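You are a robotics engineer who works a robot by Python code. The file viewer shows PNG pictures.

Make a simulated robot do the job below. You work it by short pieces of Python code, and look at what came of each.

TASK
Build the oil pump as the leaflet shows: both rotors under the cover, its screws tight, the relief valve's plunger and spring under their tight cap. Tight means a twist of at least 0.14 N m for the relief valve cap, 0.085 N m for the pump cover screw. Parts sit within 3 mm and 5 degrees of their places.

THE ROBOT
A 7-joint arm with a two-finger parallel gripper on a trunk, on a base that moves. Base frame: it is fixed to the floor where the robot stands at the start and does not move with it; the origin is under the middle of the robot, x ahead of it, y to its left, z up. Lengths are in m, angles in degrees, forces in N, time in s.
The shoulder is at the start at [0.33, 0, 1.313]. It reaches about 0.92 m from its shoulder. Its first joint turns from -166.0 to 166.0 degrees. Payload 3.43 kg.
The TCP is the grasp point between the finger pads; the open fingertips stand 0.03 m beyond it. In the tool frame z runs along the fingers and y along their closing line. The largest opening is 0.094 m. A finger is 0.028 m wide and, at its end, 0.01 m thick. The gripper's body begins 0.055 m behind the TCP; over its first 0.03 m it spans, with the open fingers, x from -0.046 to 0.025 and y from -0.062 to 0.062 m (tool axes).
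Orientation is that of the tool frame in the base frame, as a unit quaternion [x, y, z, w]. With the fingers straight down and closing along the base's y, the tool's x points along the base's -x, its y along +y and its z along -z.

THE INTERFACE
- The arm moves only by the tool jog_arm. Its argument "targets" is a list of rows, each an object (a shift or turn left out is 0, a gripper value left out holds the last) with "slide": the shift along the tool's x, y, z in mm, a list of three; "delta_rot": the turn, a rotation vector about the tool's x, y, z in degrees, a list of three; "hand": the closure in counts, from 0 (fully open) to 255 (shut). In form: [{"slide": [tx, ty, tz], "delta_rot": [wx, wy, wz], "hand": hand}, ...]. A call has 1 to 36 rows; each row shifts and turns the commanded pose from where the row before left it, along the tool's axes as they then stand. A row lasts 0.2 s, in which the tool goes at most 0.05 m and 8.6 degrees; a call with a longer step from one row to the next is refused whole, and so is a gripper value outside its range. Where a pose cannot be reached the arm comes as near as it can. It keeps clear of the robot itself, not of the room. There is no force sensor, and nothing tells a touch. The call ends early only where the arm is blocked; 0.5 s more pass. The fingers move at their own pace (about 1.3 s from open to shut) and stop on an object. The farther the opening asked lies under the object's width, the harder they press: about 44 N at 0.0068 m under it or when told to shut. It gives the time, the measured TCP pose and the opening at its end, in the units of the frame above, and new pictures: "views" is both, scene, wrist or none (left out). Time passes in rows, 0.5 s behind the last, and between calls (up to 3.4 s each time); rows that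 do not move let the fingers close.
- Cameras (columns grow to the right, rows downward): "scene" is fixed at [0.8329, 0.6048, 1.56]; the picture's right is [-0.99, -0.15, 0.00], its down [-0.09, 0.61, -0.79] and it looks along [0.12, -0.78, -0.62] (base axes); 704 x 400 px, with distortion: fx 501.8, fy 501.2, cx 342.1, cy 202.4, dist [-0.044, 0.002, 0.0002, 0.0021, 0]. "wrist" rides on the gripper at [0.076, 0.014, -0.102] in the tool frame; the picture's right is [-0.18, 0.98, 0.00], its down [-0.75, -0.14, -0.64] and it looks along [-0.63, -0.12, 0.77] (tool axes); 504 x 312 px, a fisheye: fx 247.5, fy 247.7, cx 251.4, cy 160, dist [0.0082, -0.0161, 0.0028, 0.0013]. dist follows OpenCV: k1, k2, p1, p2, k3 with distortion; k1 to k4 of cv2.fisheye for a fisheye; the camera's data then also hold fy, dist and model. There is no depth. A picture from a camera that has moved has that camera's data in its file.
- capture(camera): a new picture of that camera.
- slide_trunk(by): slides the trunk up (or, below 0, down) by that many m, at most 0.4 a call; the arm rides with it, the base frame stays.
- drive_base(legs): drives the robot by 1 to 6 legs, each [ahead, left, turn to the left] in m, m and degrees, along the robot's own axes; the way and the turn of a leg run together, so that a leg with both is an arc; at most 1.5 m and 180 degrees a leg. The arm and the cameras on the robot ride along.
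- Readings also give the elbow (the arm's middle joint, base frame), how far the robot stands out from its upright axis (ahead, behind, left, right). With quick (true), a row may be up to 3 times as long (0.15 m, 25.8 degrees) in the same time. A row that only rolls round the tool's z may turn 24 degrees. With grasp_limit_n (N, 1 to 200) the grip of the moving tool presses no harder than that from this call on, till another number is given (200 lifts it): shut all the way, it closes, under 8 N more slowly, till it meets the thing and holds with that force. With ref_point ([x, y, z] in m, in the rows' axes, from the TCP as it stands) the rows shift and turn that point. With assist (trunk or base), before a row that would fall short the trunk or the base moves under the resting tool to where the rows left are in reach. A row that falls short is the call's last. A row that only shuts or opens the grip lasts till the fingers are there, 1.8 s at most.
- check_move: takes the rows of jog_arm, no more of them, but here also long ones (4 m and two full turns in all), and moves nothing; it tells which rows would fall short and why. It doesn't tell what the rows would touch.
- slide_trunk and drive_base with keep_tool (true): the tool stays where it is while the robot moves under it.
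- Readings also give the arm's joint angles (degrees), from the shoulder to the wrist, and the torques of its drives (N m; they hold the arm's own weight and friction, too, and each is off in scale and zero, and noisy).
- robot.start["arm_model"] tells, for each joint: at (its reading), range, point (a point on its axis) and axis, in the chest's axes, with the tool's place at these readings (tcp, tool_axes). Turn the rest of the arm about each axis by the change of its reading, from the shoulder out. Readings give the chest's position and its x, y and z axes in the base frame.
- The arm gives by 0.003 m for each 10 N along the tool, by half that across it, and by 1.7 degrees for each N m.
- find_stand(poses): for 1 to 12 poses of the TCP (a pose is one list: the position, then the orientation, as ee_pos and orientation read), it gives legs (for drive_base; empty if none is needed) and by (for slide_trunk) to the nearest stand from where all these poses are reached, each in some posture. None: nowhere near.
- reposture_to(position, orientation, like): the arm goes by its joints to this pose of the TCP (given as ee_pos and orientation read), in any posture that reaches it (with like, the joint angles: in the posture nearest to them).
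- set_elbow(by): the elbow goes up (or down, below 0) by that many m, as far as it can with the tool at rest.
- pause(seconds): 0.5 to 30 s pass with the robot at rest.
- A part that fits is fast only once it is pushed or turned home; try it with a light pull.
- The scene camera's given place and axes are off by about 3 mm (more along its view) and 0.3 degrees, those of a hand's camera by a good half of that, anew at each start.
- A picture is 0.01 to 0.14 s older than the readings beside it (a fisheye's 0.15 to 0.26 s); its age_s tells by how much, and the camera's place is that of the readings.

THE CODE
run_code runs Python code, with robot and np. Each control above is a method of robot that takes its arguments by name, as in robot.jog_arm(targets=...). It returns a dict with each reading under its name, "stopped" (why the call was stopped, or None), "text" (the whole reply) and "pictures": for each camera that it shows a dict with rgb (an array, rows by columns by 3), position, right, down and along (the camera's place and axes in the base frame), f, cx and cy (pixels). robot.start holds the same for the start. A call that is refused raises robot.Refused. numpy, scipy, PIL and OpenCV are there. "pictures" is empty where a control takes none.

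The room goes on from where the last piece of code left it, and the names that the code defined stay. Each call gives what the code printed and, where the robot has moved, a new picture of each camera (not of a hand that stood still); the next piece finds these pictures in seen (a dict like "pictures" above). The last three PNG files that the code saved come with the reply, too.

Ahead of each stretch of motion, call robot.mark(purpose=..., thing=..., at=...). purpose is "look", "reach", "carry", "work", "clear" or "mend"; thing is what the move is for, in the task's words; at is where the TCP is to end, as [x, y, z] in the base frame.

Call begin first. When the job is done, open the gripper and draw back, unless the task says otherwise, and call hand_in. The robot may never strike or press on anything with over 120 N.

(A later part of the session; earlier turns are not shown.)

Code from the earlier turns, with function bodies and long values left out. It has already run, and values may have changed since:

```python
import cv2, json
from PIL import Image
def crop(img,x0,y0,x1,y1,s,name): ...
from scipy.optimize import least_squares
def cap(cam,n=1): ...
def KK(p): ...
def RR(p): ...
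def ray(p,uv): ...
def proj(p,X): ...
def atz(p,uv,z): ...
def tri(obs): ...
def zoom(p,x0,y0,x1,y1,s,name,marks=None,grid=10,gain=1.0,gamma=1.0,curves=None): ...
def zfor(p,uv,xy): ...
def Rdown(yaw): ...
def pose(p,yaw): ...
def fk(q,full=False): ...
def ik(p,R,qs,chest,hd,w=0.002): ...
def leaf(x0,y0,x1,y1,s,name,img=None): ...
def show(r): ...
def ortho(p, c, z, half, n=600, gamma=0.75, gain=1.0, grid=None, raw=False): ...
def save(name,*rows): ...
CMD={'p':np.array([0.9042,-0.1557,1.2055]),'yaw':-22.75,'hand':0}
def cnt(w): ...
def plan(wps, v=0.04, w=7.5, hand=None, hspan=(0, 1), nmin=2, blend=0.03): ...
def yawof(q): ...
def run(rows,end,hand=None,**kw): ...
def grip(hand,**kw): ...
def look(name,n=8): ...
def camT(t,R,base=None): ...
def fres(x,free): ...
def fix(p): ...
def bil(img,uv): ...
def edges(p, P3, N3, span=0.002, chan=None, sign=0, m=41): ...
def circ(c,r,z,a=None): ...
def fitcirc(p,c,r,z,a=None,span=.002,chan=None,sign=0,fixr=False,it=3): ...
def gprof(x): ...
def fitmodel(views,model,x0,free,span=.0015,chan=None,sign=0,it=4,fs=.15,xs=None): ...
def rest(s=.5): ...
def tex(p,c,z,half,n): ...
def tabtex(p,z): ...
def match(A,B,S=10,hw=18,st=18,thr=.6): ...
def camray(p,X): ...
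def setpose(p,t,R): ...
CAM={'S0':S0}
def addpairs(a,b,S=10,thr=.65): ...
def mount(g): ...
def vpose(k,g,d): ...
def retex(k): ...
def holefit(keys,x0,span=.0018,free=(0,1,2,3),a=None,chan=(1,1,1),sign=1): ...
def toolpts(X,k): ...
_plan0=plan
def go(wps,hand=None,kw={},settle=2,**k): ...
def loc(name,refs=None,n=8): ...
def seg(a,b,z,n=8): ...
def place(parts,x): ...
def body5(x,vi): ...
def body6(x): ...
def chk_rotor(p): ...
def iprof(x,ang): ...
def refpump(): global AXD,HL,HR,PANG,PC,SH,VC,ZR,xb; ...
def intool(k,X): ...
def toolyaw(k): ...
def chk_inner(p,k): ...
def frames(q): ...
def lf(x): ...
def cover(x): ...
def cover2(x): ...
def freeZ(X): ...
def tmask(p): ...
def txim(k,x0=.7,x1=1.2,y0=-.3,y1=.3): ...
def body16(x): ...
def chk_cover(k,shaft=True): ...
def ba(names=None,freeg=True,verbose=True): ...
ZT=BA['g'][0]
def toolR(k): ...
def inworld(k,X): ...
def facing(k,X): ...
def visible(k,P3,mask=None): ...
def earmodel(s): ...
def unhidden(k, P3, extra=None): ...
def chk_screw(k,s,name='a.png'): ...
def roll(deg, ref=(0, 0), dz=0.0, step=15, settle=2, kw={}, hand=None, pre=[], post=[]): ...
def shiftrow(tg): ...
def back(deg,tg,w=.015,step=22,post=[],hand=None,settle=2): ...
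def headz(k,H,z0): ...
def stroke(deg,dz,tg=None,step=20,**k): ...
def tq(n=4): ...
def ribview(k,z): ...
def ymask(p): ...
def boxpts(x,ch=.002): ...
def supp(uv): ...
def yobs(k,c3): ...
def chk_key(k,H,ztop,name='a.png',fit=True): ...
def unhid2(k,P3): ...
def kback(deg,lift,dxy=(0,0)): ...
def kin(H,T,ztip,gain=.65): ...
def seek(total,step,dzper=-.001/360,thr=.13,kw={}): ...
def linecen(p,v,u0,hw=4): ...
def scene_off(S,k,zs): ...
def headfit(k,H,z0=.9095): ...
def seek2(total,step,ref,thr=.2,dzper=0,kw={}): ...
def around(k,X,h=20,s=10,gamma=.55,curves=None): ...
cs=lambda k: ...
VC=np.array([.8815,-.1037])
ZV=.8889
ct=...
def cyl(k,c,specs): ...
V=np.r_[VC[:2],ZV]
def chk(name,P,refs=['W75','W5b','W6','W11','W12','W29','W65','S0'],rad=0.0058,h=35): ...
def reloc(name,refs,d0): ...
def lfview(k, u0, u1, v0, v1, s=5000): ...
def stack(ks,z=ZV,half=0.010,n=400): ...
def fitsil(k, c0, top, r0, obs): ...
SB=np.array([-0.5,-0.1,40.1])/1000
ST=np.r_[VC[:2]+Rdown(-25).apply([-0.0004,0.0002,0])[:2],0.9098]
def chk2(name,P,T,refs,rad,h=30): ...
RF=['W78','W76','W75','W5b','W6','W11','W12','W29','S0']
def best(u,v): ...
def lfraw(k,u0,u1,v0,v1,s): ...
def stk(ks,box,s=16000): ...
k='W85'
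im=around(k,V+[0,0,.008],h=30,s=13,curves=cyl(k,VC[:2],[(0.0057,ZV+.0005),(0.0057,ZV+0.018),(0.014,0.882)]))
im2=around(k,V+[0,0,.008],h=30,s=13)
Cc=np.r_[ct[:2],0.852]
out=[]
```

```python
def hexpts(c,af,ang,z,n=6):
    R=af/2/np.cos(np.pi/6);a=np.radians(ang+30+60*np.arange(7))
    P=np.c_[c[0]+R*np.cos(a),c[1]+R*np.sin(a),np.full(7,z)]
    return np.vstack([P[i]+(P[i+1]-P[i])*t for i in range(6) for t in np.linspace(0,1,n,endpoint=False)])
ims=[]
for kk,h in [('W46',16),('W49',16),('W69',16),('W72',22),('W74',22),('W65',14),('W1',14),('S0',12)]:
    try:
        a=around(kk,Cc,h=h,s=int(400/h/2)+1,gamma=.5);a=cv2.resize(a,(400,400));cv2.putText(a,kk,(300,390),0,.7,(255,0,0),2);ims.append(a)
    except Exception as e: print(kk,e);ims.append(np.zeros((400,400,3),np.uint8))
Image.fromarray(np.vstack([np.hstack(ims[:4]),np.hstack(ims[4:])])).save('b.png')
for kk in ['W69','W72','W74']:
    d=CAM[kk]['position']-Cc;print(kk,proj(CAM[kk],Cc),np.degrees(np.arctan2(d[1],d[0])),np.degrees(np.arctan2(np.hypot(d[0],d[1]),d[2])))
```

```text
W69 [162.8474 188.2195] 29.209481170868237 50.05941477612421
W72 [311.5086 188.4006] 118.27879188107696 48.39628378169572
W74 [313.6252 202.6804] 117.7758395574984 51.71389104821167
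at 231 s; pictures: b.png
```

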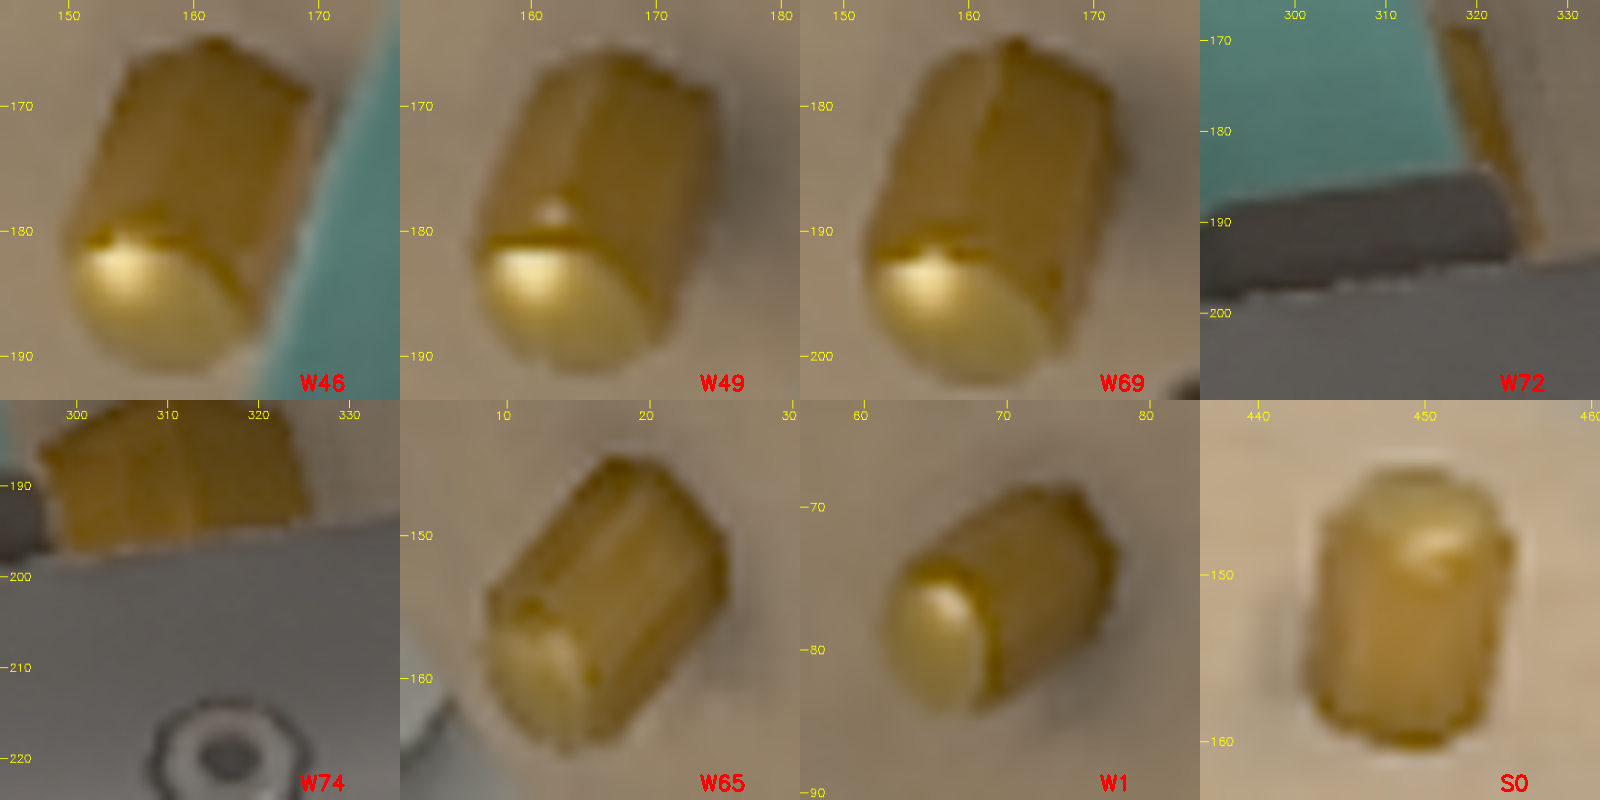

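```python
def hexedges(k,c,af,ang,z0,z1):
    R=af/2/np.cos(np.pi/6);a=np.radians(ang+30+60*np.arange(6));C=CAM[k]['position']
    cv=[proj(CAM[k],hexpts(c,af,ang,z0,4)),proj(CAM[k],hexpts(c,af,ang,z1,4))]
    for t in a:
        n=np.array([np.cos(t),np.sin(t)]);d=(C[:2]-c[:2]);d/=np.linalg.norm(d)
        if n@d>-0.4: cv.append(proj(CAM[k],np.array([[c[0]+R*n[0],c[1]+R*n[1],z] for z in np.linspace(z0,z1,8)])))
    return cv
ims=[]
for kk,h,X in [('W74',22,[ct[0],ct[1],0.838]),('W73',22,[ct[0],ct[1],0.838]),('W69',16,Cc),('W46',16,Cc)]:
    a=around(kk,X,h=h,s=int(400/h/2)+1,gamma=.5,curves=hexedges(kk,ct[:2],0.024,19,ZT,0.865));b=around(kk,X,h=h,s=int(400/h/2)+1,gamma=.5)
    ims.append(np.vstack([cv2.resize(a,(400,400)),cv2.resize(b,(400,400))]))
Image.fromarray(np.hstack(ims)).save('b.png')
```

```text
at 231 s; pictures: b.png
```

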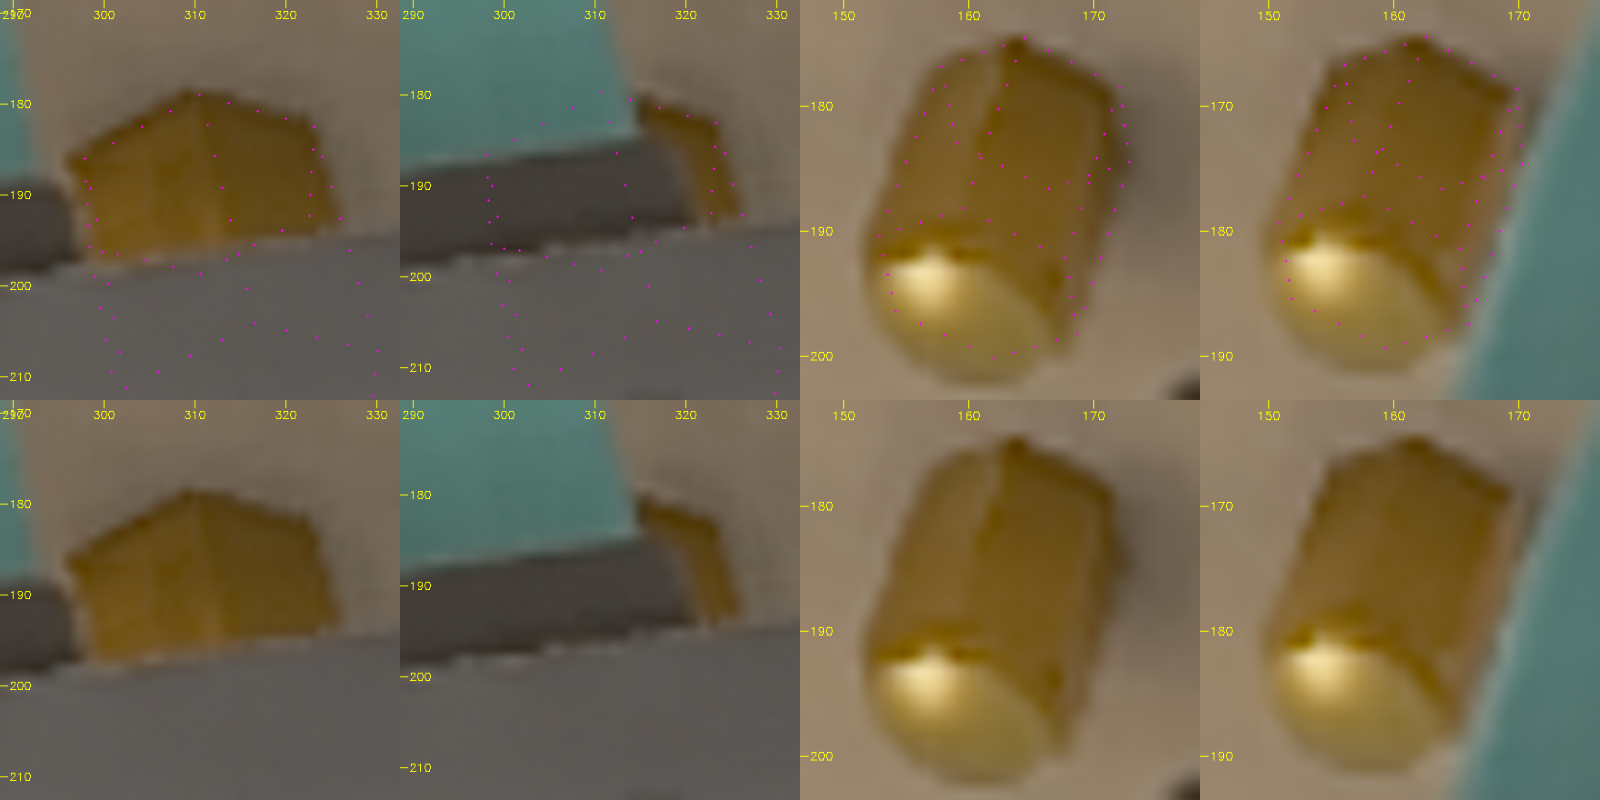

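```python
tg=np.r_[ct[:2]+[0.001,-0.0005],0.909]
robot.mark(purpose='reach',thing='relief valve cap',at=[float(ct[0]),float(ct[1]),0.888])
wps=[(CMD['p']+[0,0,0.05],-25),(np.r_[tg[:2]+[0.005,0.014],0.965],-11),(tg,-11)]
rows,end=_plan0(wps,v=0.04,hand=cnt(0.040),hspan=(0.2,1))
cm=robot.check_move(targets=rows);print(len(rows),cm['text'][:300])
RC=['W72','W73','W74','W46','W49','W69','W1','S0','W0']
def capview(k,c,af,ang,top=0.869,h=36):
    X=np.r_[c[:2],0.852]
    cv=hexedges(k,np.array(c[:2]),af,ang,ZT,0.865)+cyl(k,c[:2],[(af/2,top)])
    Image.fromarray(np.hstack([around(k,X,h=h,s=11,curves=cv),around(k,X,h=h,s=11)])).save('a.png')
if 'every row is in reach' in cm['text']:
    r=run(rows+[{},{},{}],end,cnt(0.040))
    loc('W86',RC);k='W86'
    print(intool(k,np.r_[ct[:2],0.869])*1000,toolyaw(k))
    capview(k,ct,0.024,19)
```

```text
15 every row is in reach
t 234.8 stopped None cmd [ 0.7289 -0.5255  0.909 ] -11.0 err mm [-3.4  2.7  0.9] yaw -11.25 tilt [0. 0.] w 0.0403 
   q [-11.9, 56.1, 90.7, 99.9, -56.4, -95.0, -98.2] tq [-0.49, 16.26, -7.23, 3.84, -0.9, 0.07, 0.06] chest [0.5703, -0.1309, 1.3144]
W86 cam in cmd tool [  80.66   16.24 -103.8 ] along [-0.6315 -0.121   0.7659] right [-0.1886  0.9821 -0.0002]
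  W86 dev mm [-2.79  0.88 -0.8 ] deg [-0.03 -0.05 -0.33] sd [0.15 0.13 0.31]
  median resid 0.279 n 313
[-1.7932 -0.0112 39.2019] -11.325826289402622
at 235 s; pictures: scene, wrist, a.png
```

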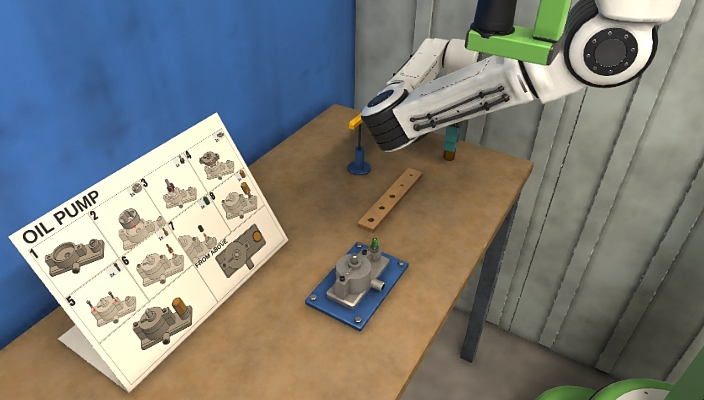

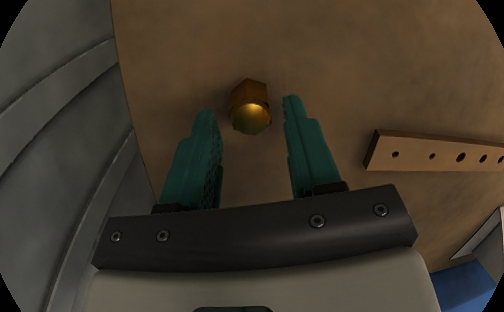

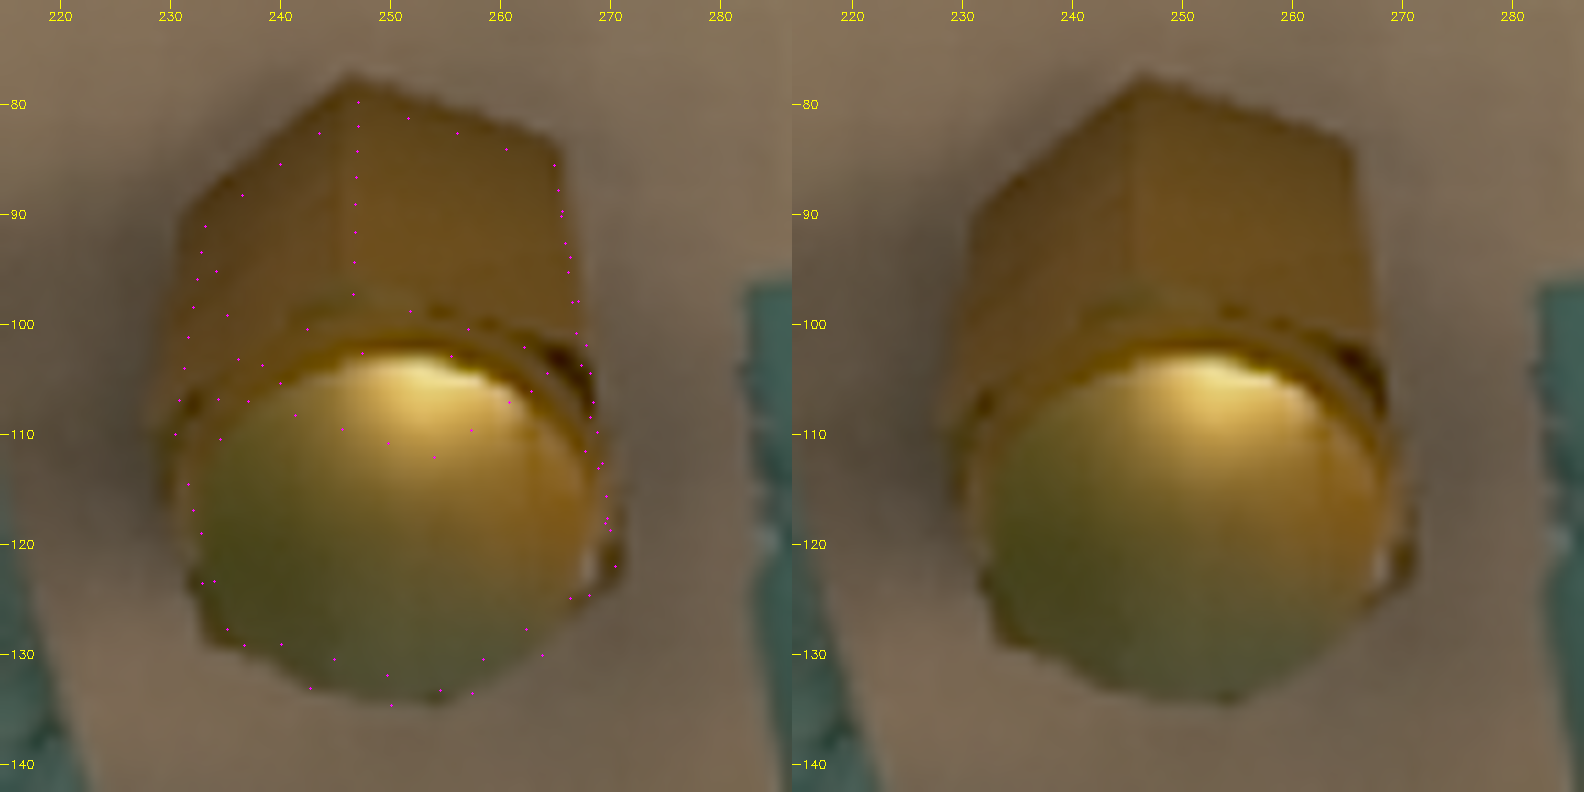

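```python
k='W86'
obs=[(169,0,(246.3,77.2)),(229,0,(231.0,90.0)),(109,0,(265.6,83.6)),(229,1,(228.0,108.3)),(49,1,(271.5,122.5)),(289,1,(233.3,129.3)),(349,1,(254,134.8))]
def res(x):
    e=[]
    for a,t,uv in obs:
        R=x[2]/2/np.cos(np.pi/6);aa=np.radians(a)+x[3]*100
        e+=list(proj(CAM[k],[x[0]+R*np.cos(aa),x[1]+R*np.sin(aa),x[4] if t else ZT])-uv)
    return np.array(e)
s=least_squares(res,[ct[0],ct[1],.024,0,.865],x_scale=.001);x=s.x
print(np.round(x,5),'ang',19+np.degrees(x[3]*100),np.round(s.fun,2),'hex h',x[4]-ZT)
CP=x[:2].copy();AF=x[2];HA=19+np.degrees(x[3]*100);HH=x[4]-ZT
print(intool(k,np.r_[CP,ZT])*1000)
ims=[]
for kk,h in [('W86',36),('W69',16),('W46',16)]:
    X=np.r_[CP,0.852]
    cv=hexedges(kk,CP,AF,HA,ZT,ZT+HH)+cyl(kk,CP,[(0.0115,0.869)])
    ims.append(cv2.resize(around(kk,X,h=h,s=int(300/h),curves=cv),(540,540)))
Image.fromarray(np.hstack(ims)).save('a.png');Image.fromarray(np.hstack(ims)).save('c.png')
```

```text
[ 0.7271 -0.5252  0.0262 -0.      0.866 ] ang 18.75204600222373 [ 0.    0.14 -0.04 -0.3   0.19  0.15 -0.23  0.82  0.21 -0.02 -0.3  -0.74  0.19 -0.09] hex h 0.03071291625899819
[-0.9907 -0.283  72.9558]
at 235 s; pictures: a.png, c.png
```

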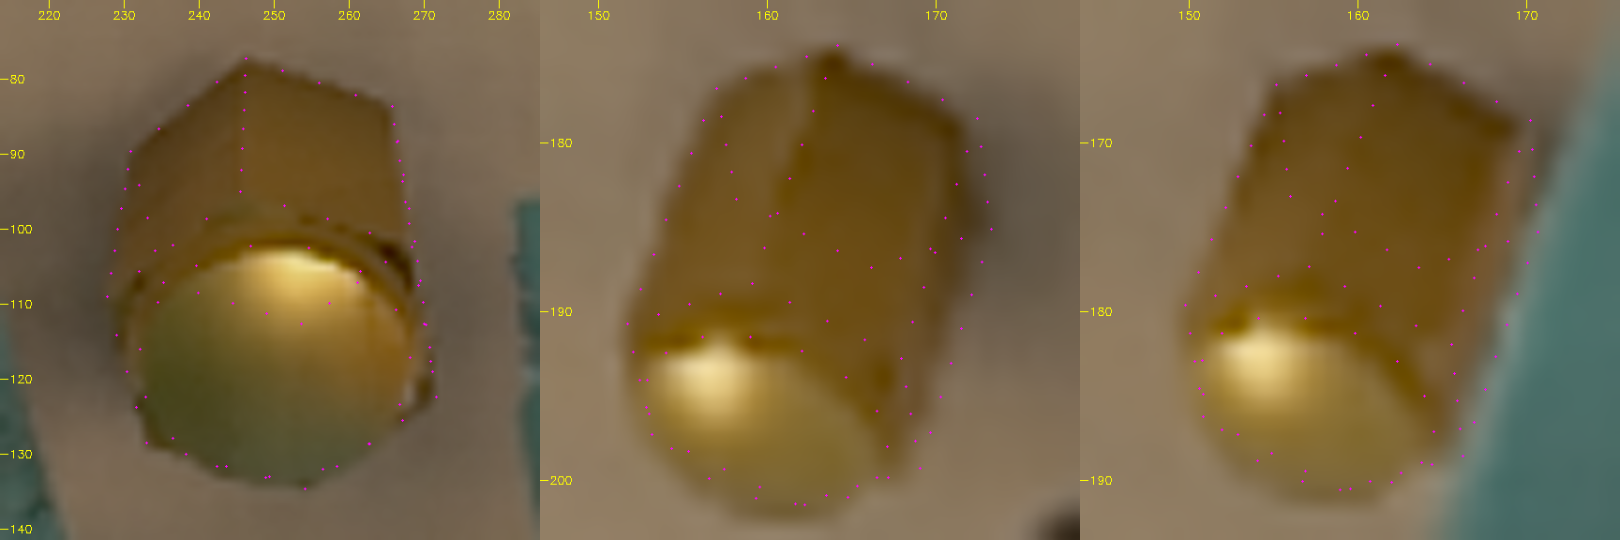

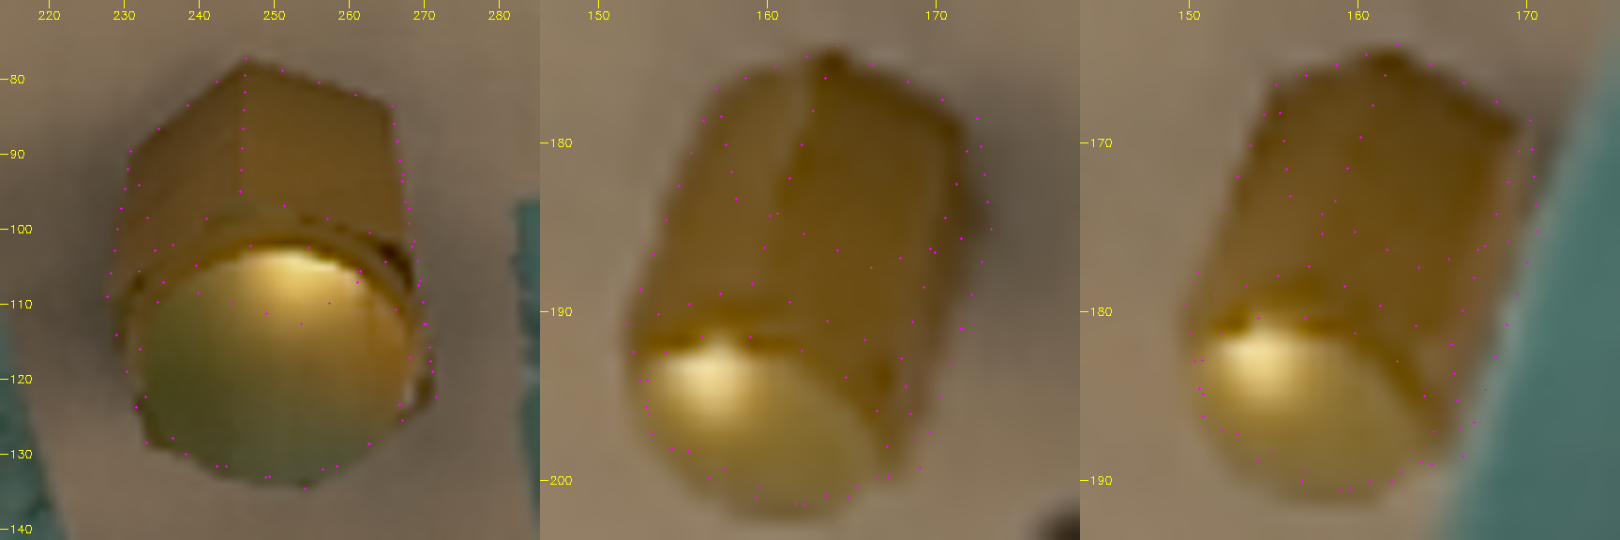

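```python
off=Rdown(CMD['yaw']).apply([-0.001,-0.0003,0])*0.7
tg=CMD['p']+off+[0,0,-0.019]
r=go([(tg,-11)],hand=cnt(0.035),v=0.008,settle=3)
loc('W87',['W86']+RC);k='W87'
print(intool(k,np.r_[CP,ZT])*1000,toolyaw(k))
def capview(k,c,z0=ZT,ang=None,h=36,extra=[]):
    X=np.r_[c[:2],z0+0.015]
    cv=hexedges(k,np.array(c[:2]),AF,HA if ang is None else ang,z0,z0+HH)+extra
    Image.fromarray(np.hstack([around(k,X,h=h,s=11,curves=cv),around(k,X,h=h,s=11)])).save('a.png')
capview(k,CP)
```

```text
t 236.3 stopped None cmd [ 0.7295 -0.5259  0.89  ] -11.0 err mm [-3.7  1.6  0.8] yaw -11.25 tilt [0. 0.] w 0.0352 
   q [-12.1, 55.4, 92.4, 98.1, -55.4, -92.6, -97.3] tq [0.1, 16.26, -6.99, 3.76, -0.92, 0.02, 0.06] chest [0.5703, -0.1309, 1.3144]
W87 cam in cmd tool [  79.12   17.5  -103.4 ] along [-0.6305 -0.1229  0.7663] right [-0.1896  0.9818  0.0014]
  W87 dev mm [-2.49  1.11 -0.69] deg [-0.1  -0.04 -0.35] sd [0.15 0.11 0.27]
  median resid 0.258 n 310
[-0.0511 -0.3016 54.0621] -11.348410733158886
at 236 s; pictures: scene, wrist, a.png
```

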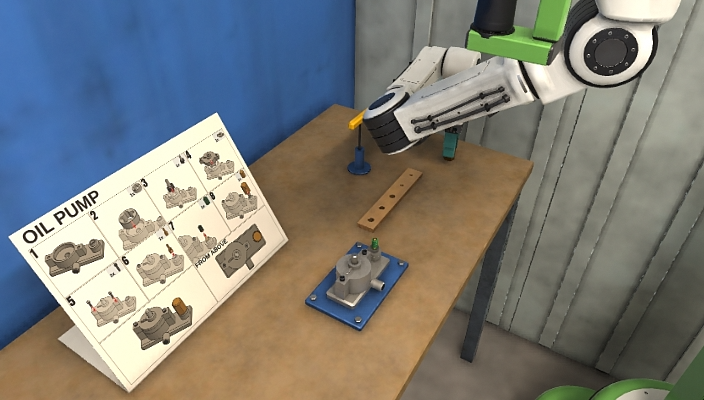

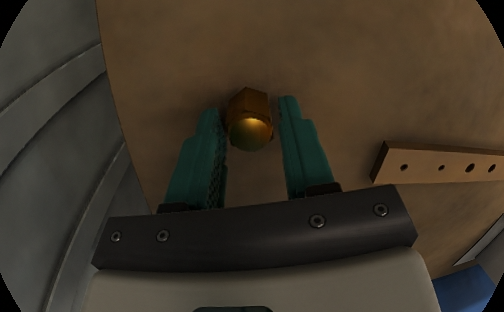

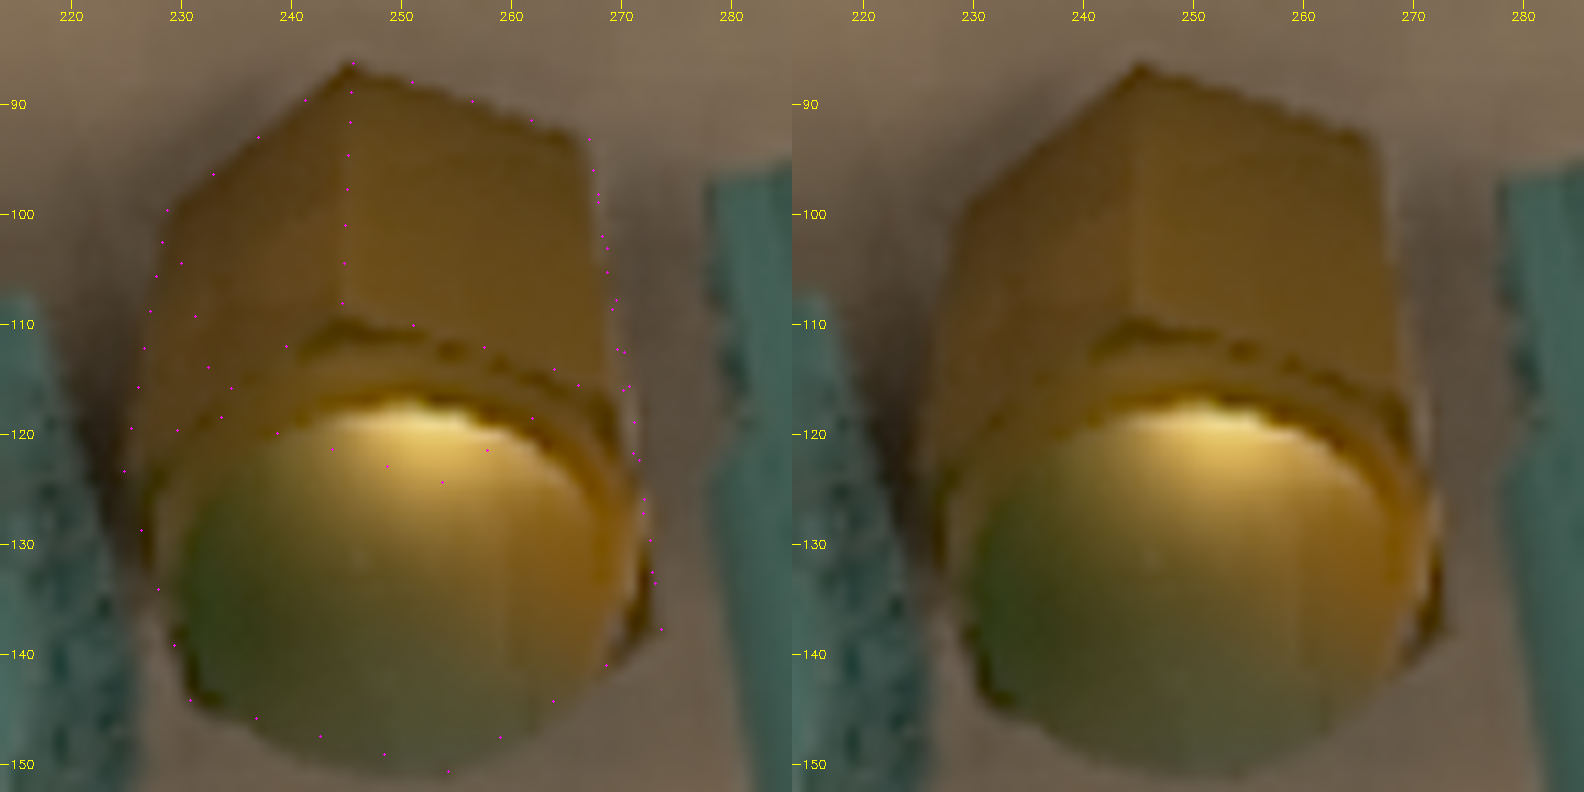

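```python
r=grip(255,grasp_limit_n=200)
loc('W88',['W87','W86']+RC);k='W88'
CB=intool(k,np.r_[CP,ZT]);print(CB*1000,toolyaw(k))
capview(k,CP)
Image.open('a.png').save('c.png')
tg=np.r_[VC[:2]+[0.0008,-0.0008],0.970]
wps=[(CMD['p']+[0.003,0.008,0.09],-5),(tg+[0,0,0.028],100),(tg,100)]
rows,end=_plan0(wps,v=0.04)
cm=robot.check_move(targets=rows);print(len(rows),cm['text'][:600])
```

```text
t 237.1 stopped None cmd [ 0.7295 -0.5259  0.89  ] -11.0 err mm [-3.6  1.5  0.8] yaw -11.25 tilt [0. 0.] w 0.0255 
   q [-12.1, 55.4, 92.4, 98.0, -55.3, -92.6, -97.3] tq [0.29, 15.99, -7.11, 3.79, -0.94, -0.03, 0.04] chest [0.5703, -0.1309, 1.3144]
W88 cam in cmd tool [  79.     17.42 -103.3 ] along [-0.6307 -0.1232  0.7661] right [-0.1897  0.9818  0.0016]
  W88 dev mm [-2.43  1.07 -0.69] deg [-0.13 -0.04 -0.35] sd [0.1  0.08 0.17]
  median resid 0.223 n 375
[ 0.0175 -0.2412 54.0636] -11.354722842614077
18 every row is in reach
at 237 s; pictures: scene, wrist, a.png, c.png
```

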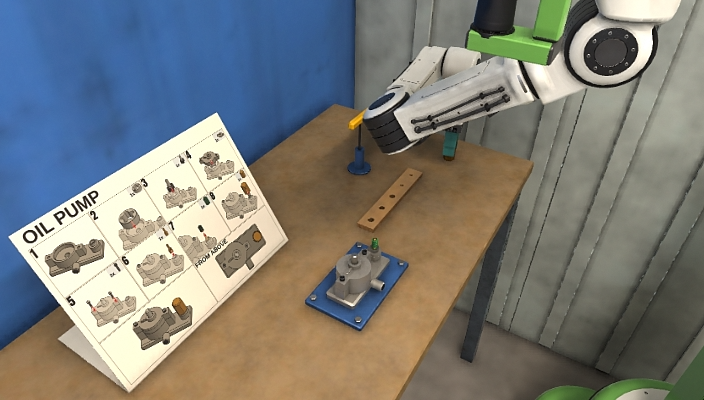

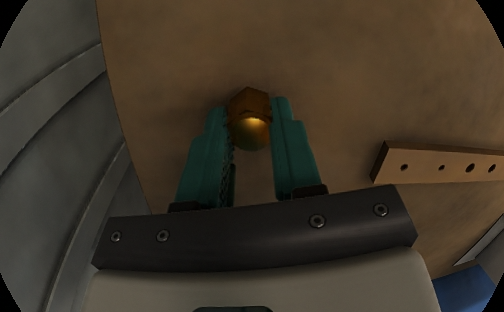

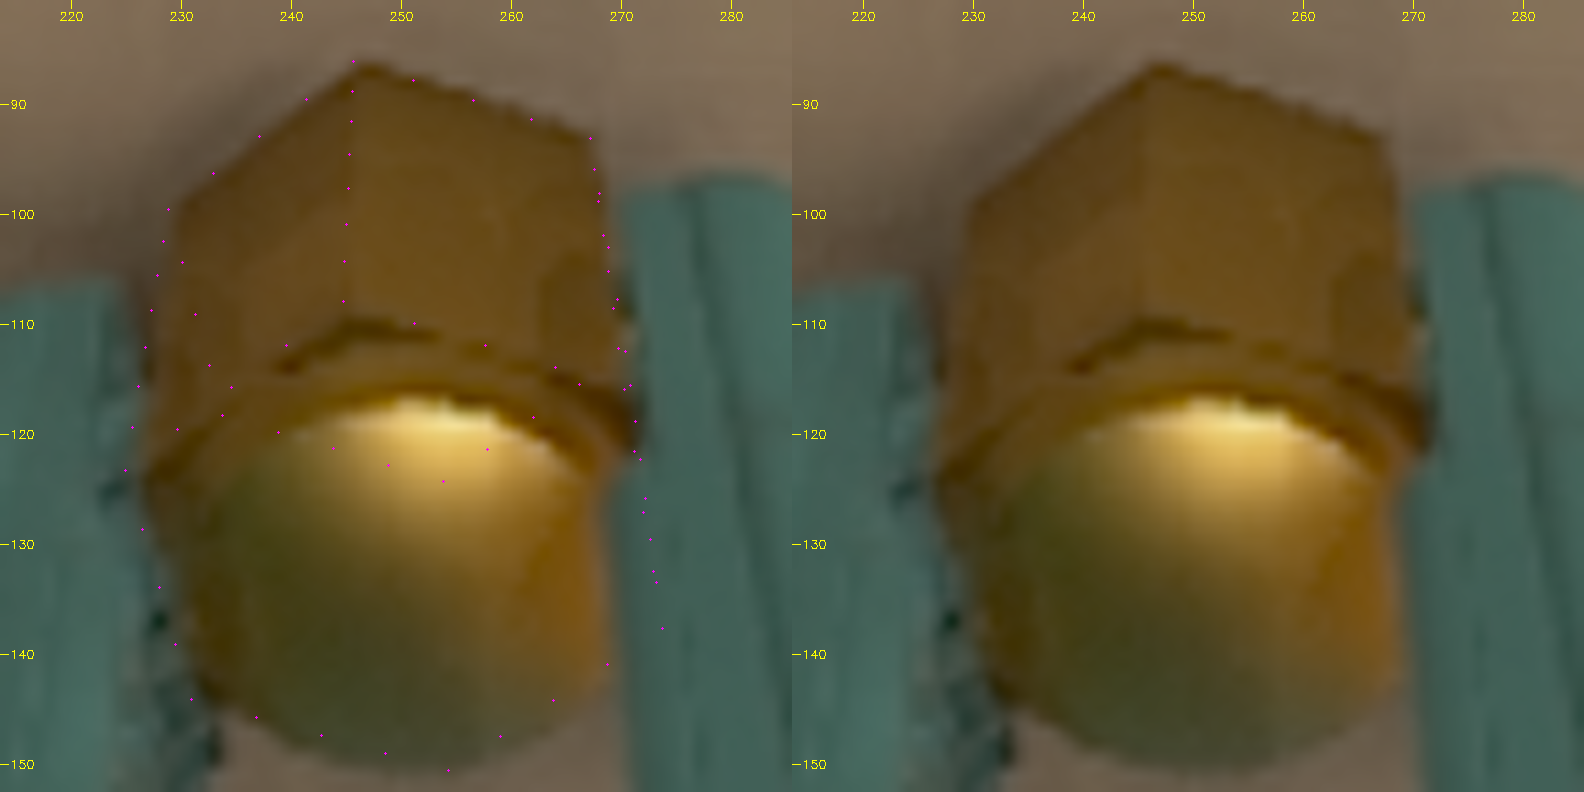

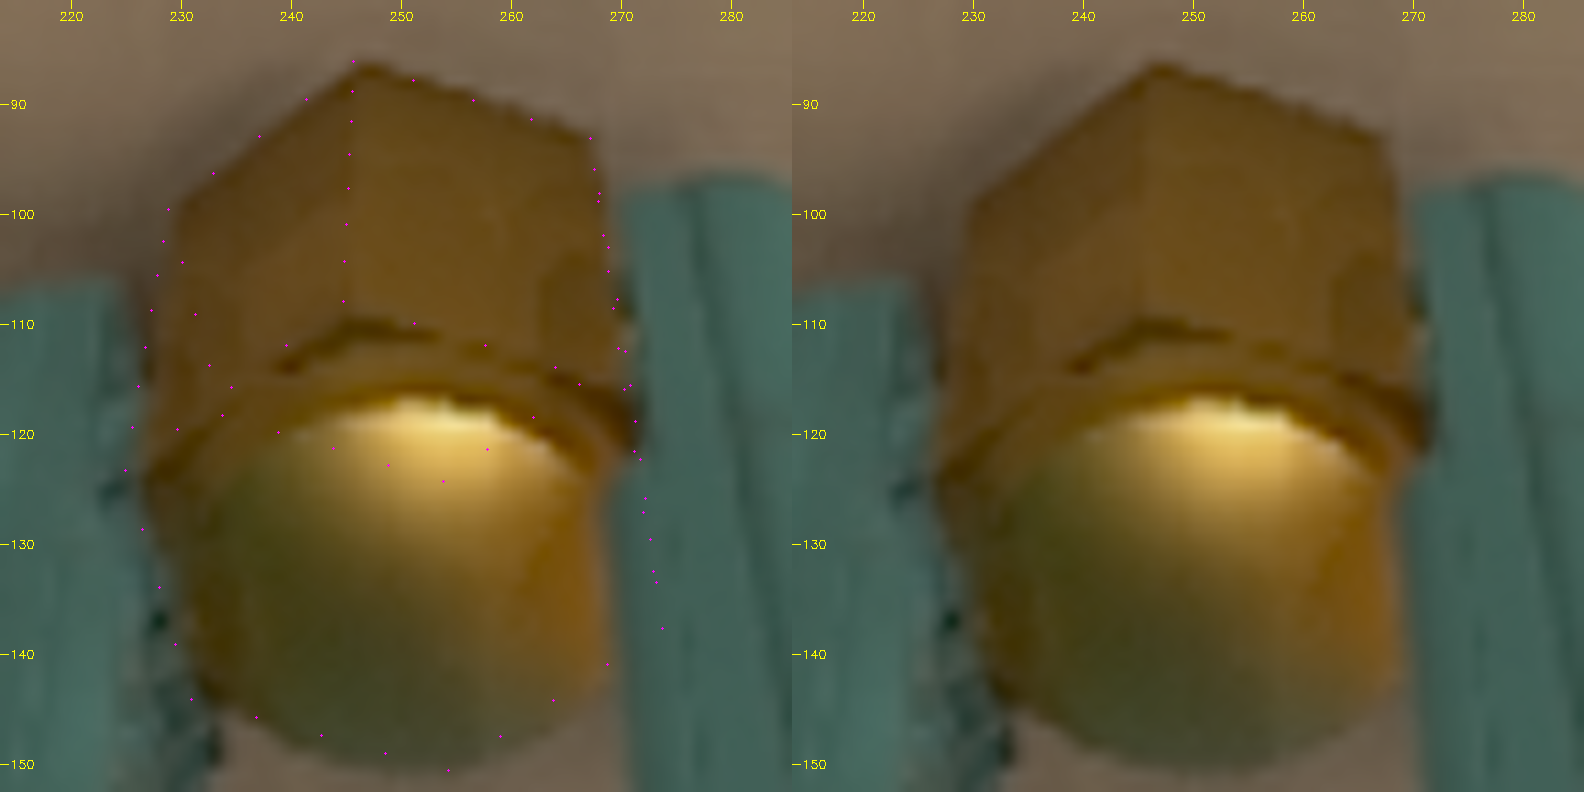

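```python
CB=np.array([0.0,0.2,54.06])/1000
robot.mark(purpose='carry',thing='relief valve cap',at=[float(VC[0]),float(VC[1]),0.941])
r=run(rows+[{},{},{}],end)
R110=['W23','W24','W31','W41','W26','W16','W82','W75','W5b','S0']
def chk3(name,refs,h=42):
    loc(name,refs);k=name
    cb=inworld(k,CB);ty=toolyaw(k)
    print('valve in tool',intool(k,V)*1000,'cap bottom - neck top',(cb-V)*1000,'yaw',ty)
    cv=cyl(k,VC[:2],[(0.009,ZV),(0.014,0.882)])+hexedges(k,cb[:2],AF,ty+90,cb[2],cb[2]+HH)
    X=(V+cb)/2+[0,0,0.006]
    Image.fromarray(np.hstack([around(k,X,h=h,s=9,curves=cv),around(k,X,h=h,s=9)])).save('a.png')
    return cb
cb=chk3('W89',R110)
```

```text
t 241.4 stopped None cmd [ 0.8823 -0.1045  0.97  ] 100.0 err mm [-0.2  0.   1.8] yaw 99.49 tilt [0.07 0.09] w 0.0256 
   q [-94.0, 66.8, 100.3, 124.5, -65.2, -95.1, -153.8] tq [0.53, 14.25, -6.98, 3.0, -1.02, -0.02, 0.07] chest [0.5714, -0.1297, 1.3149]
W89 cam in cmd tool [  76.02   14.62 -104.6 ] along [-0.6299 -0.1221  0.7671] right [-0.1918  0.9815 -0.0012]
  W89 dev mm [ 0.16 -0.47  0.6 ] deg [ 0.13 -0.01 -0.31] sd [0.19 0.13 0.11]
  median resid 0.3 n 626
valve in tool [-1.2214  0.7737 81.7001] cap bottom - neck top [ 0.767  -1.1723 27.6375] yaw 99.69194027963694
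at 241 s; pictures: scene, wrist, a.png
```

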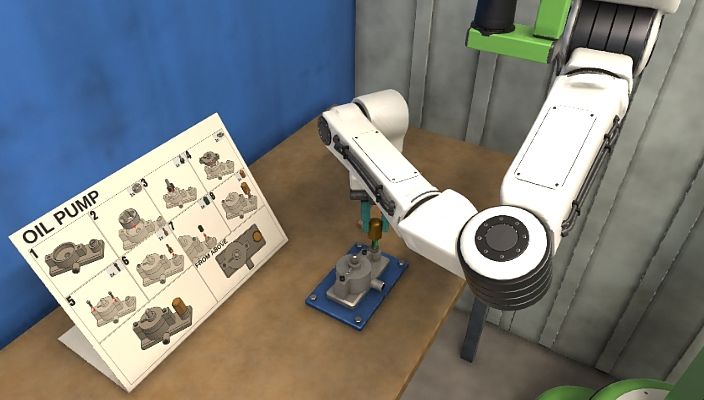

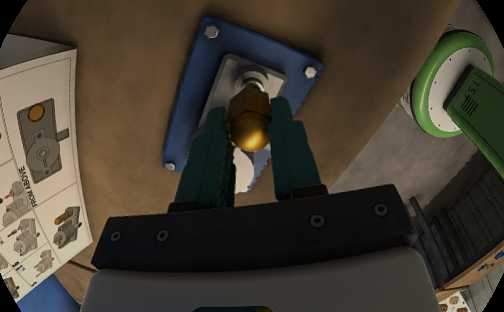

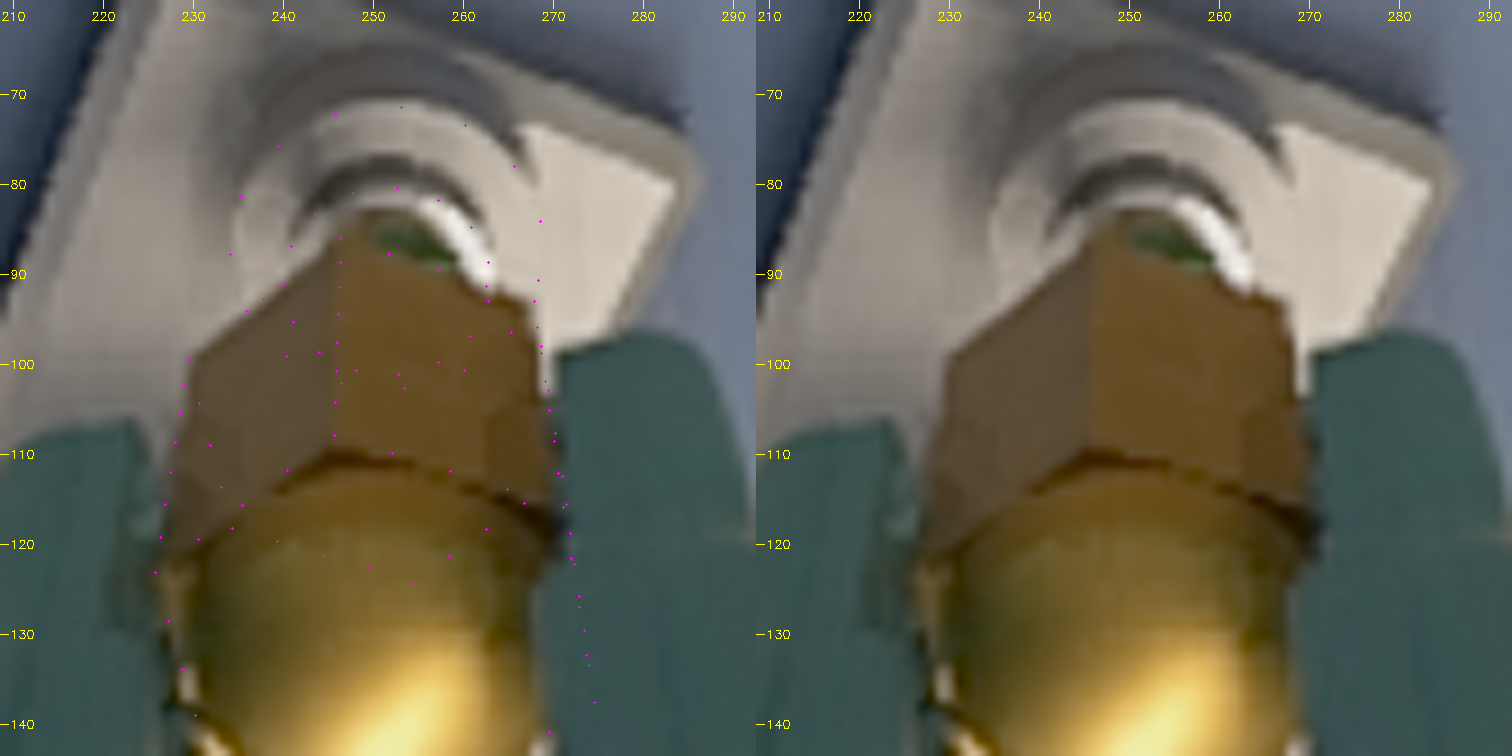

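```python
d=(V-cb)[:2]*0.75
p1=CMD['p']+np.r_[d,-0.006];p2=CMD['p']+np.r_[d,-0.0245]
r=go([(p1,100),(p2,100)],v=0.005,blend=0.002,settle=2)
cb=chk3('W90',['W89']+R110)
```

```text
t 243.3 stopped None cmd [ 0.8817 -0.1036  0.9455] 100.0 err mm [-0.1  2.1  0.7] yaw 99.49 tilt [0.07 0.09] w 0.0256 
   q [-95.3, 65.1, 103.4, 122.7, -62.0, -93.0, -152.0] tq [0.44, 14.11, -7.14, 3.4, -1.03, -0.04, 0.07] chest [0.5713, -0.1298, 1.3149]
W90 cam in cmd tool [  74.29   15.05 -101.6 ] along [-0.631  -0.1227  0.766 ] right [-0.1915  0.9816 -0.0004]
  W90 dev mm [ 0.25  0.85 -0.53] deg [ 0.17  0.04 -0.32] sd [0.15 0.11 0.08]
  median resid 0.332 n 689
valve in tool [ 1.0083  0.6134 56.0637] cap bottom - neck top [0.2394 1.0574 2.0067] yaw 99.67982402627298
at 243 s; pictures: scene, wrist, a.png
```

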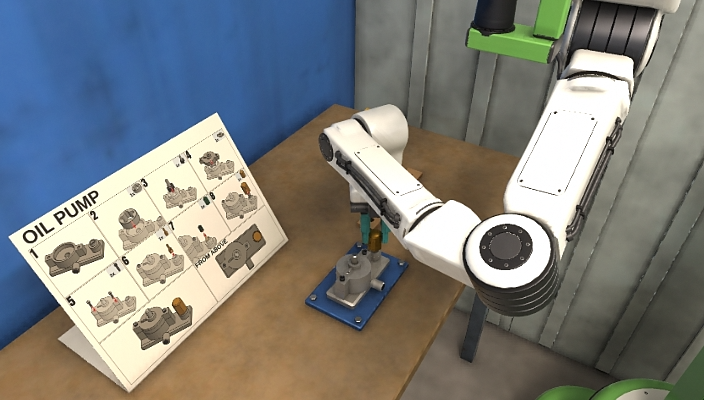

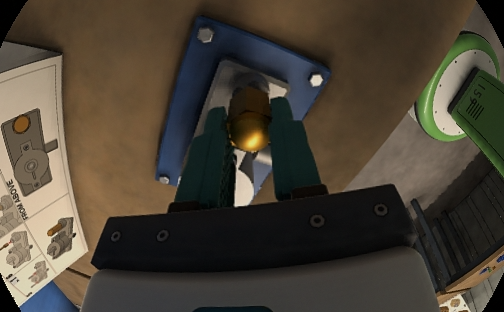

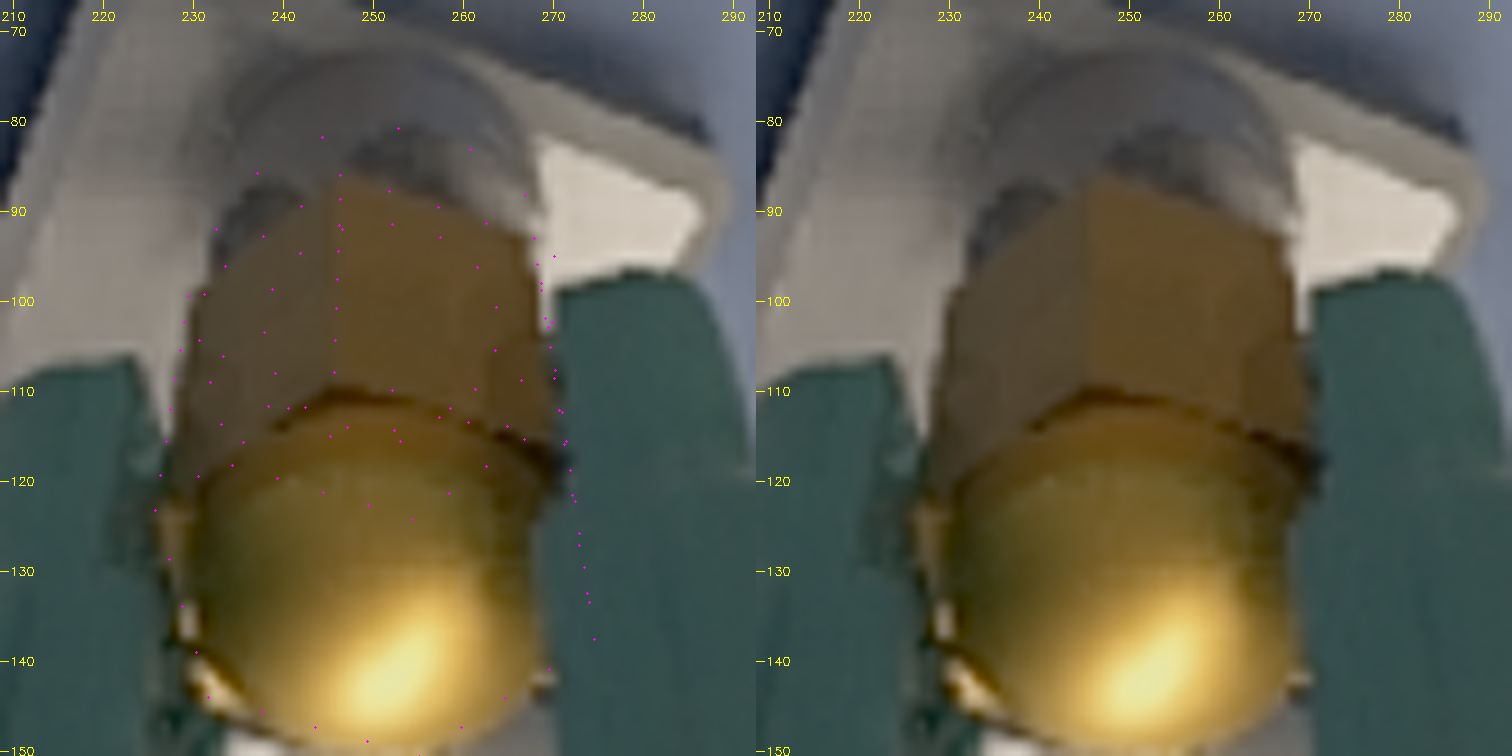

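```python
d=np.array([-0.00015,-0.0008])
p1=CMD['p']+np.r_[d,-0.0005];p2=CMD['p']+np.r_[d,-0.0045]
r=go([(p1,100),(p2,100)],v=0.0016,blend=0.0005,settle=2)
cb=chk3('W91',['W90','W89']+R110)
```

```text
t 244.8 stopped None cmd [ 0.8816 -0.1044  0.941 ] 100.0 err mm [-1.5  0.9  1.8] yaw 99.49 tilt [0.07 0.09] w 0.0256 
   q [-95.3, 64.8, 103.9, 122.5, -61.5, -92.7, -151.9] tq [0.01, 14.01, -6.68, 3.02, -1.05, 0.07, 0.08] chest [0.5714, -0.1298, 1.3149]
W91 cam in cmd tool [  74.16   15.79 -103.3 ] along [-0.6312 -0.1232  0.7657] right [-0.1918  0.9814 -0.0003]
  W91 dev mm [-0.36  0.68  0.48] deg [ 0.15 -0.03 -0.39] sd [0.14 0.1  0.07]
  median resid 0.318 n 725
valve in tool [ 0.1408 -0.2407 52.5839] cap bottom - neck top [-0.4573  0.0691 -1.4761] yaw 99.614820533827
at 245 s; pictures: scene, wrist, a.png
```

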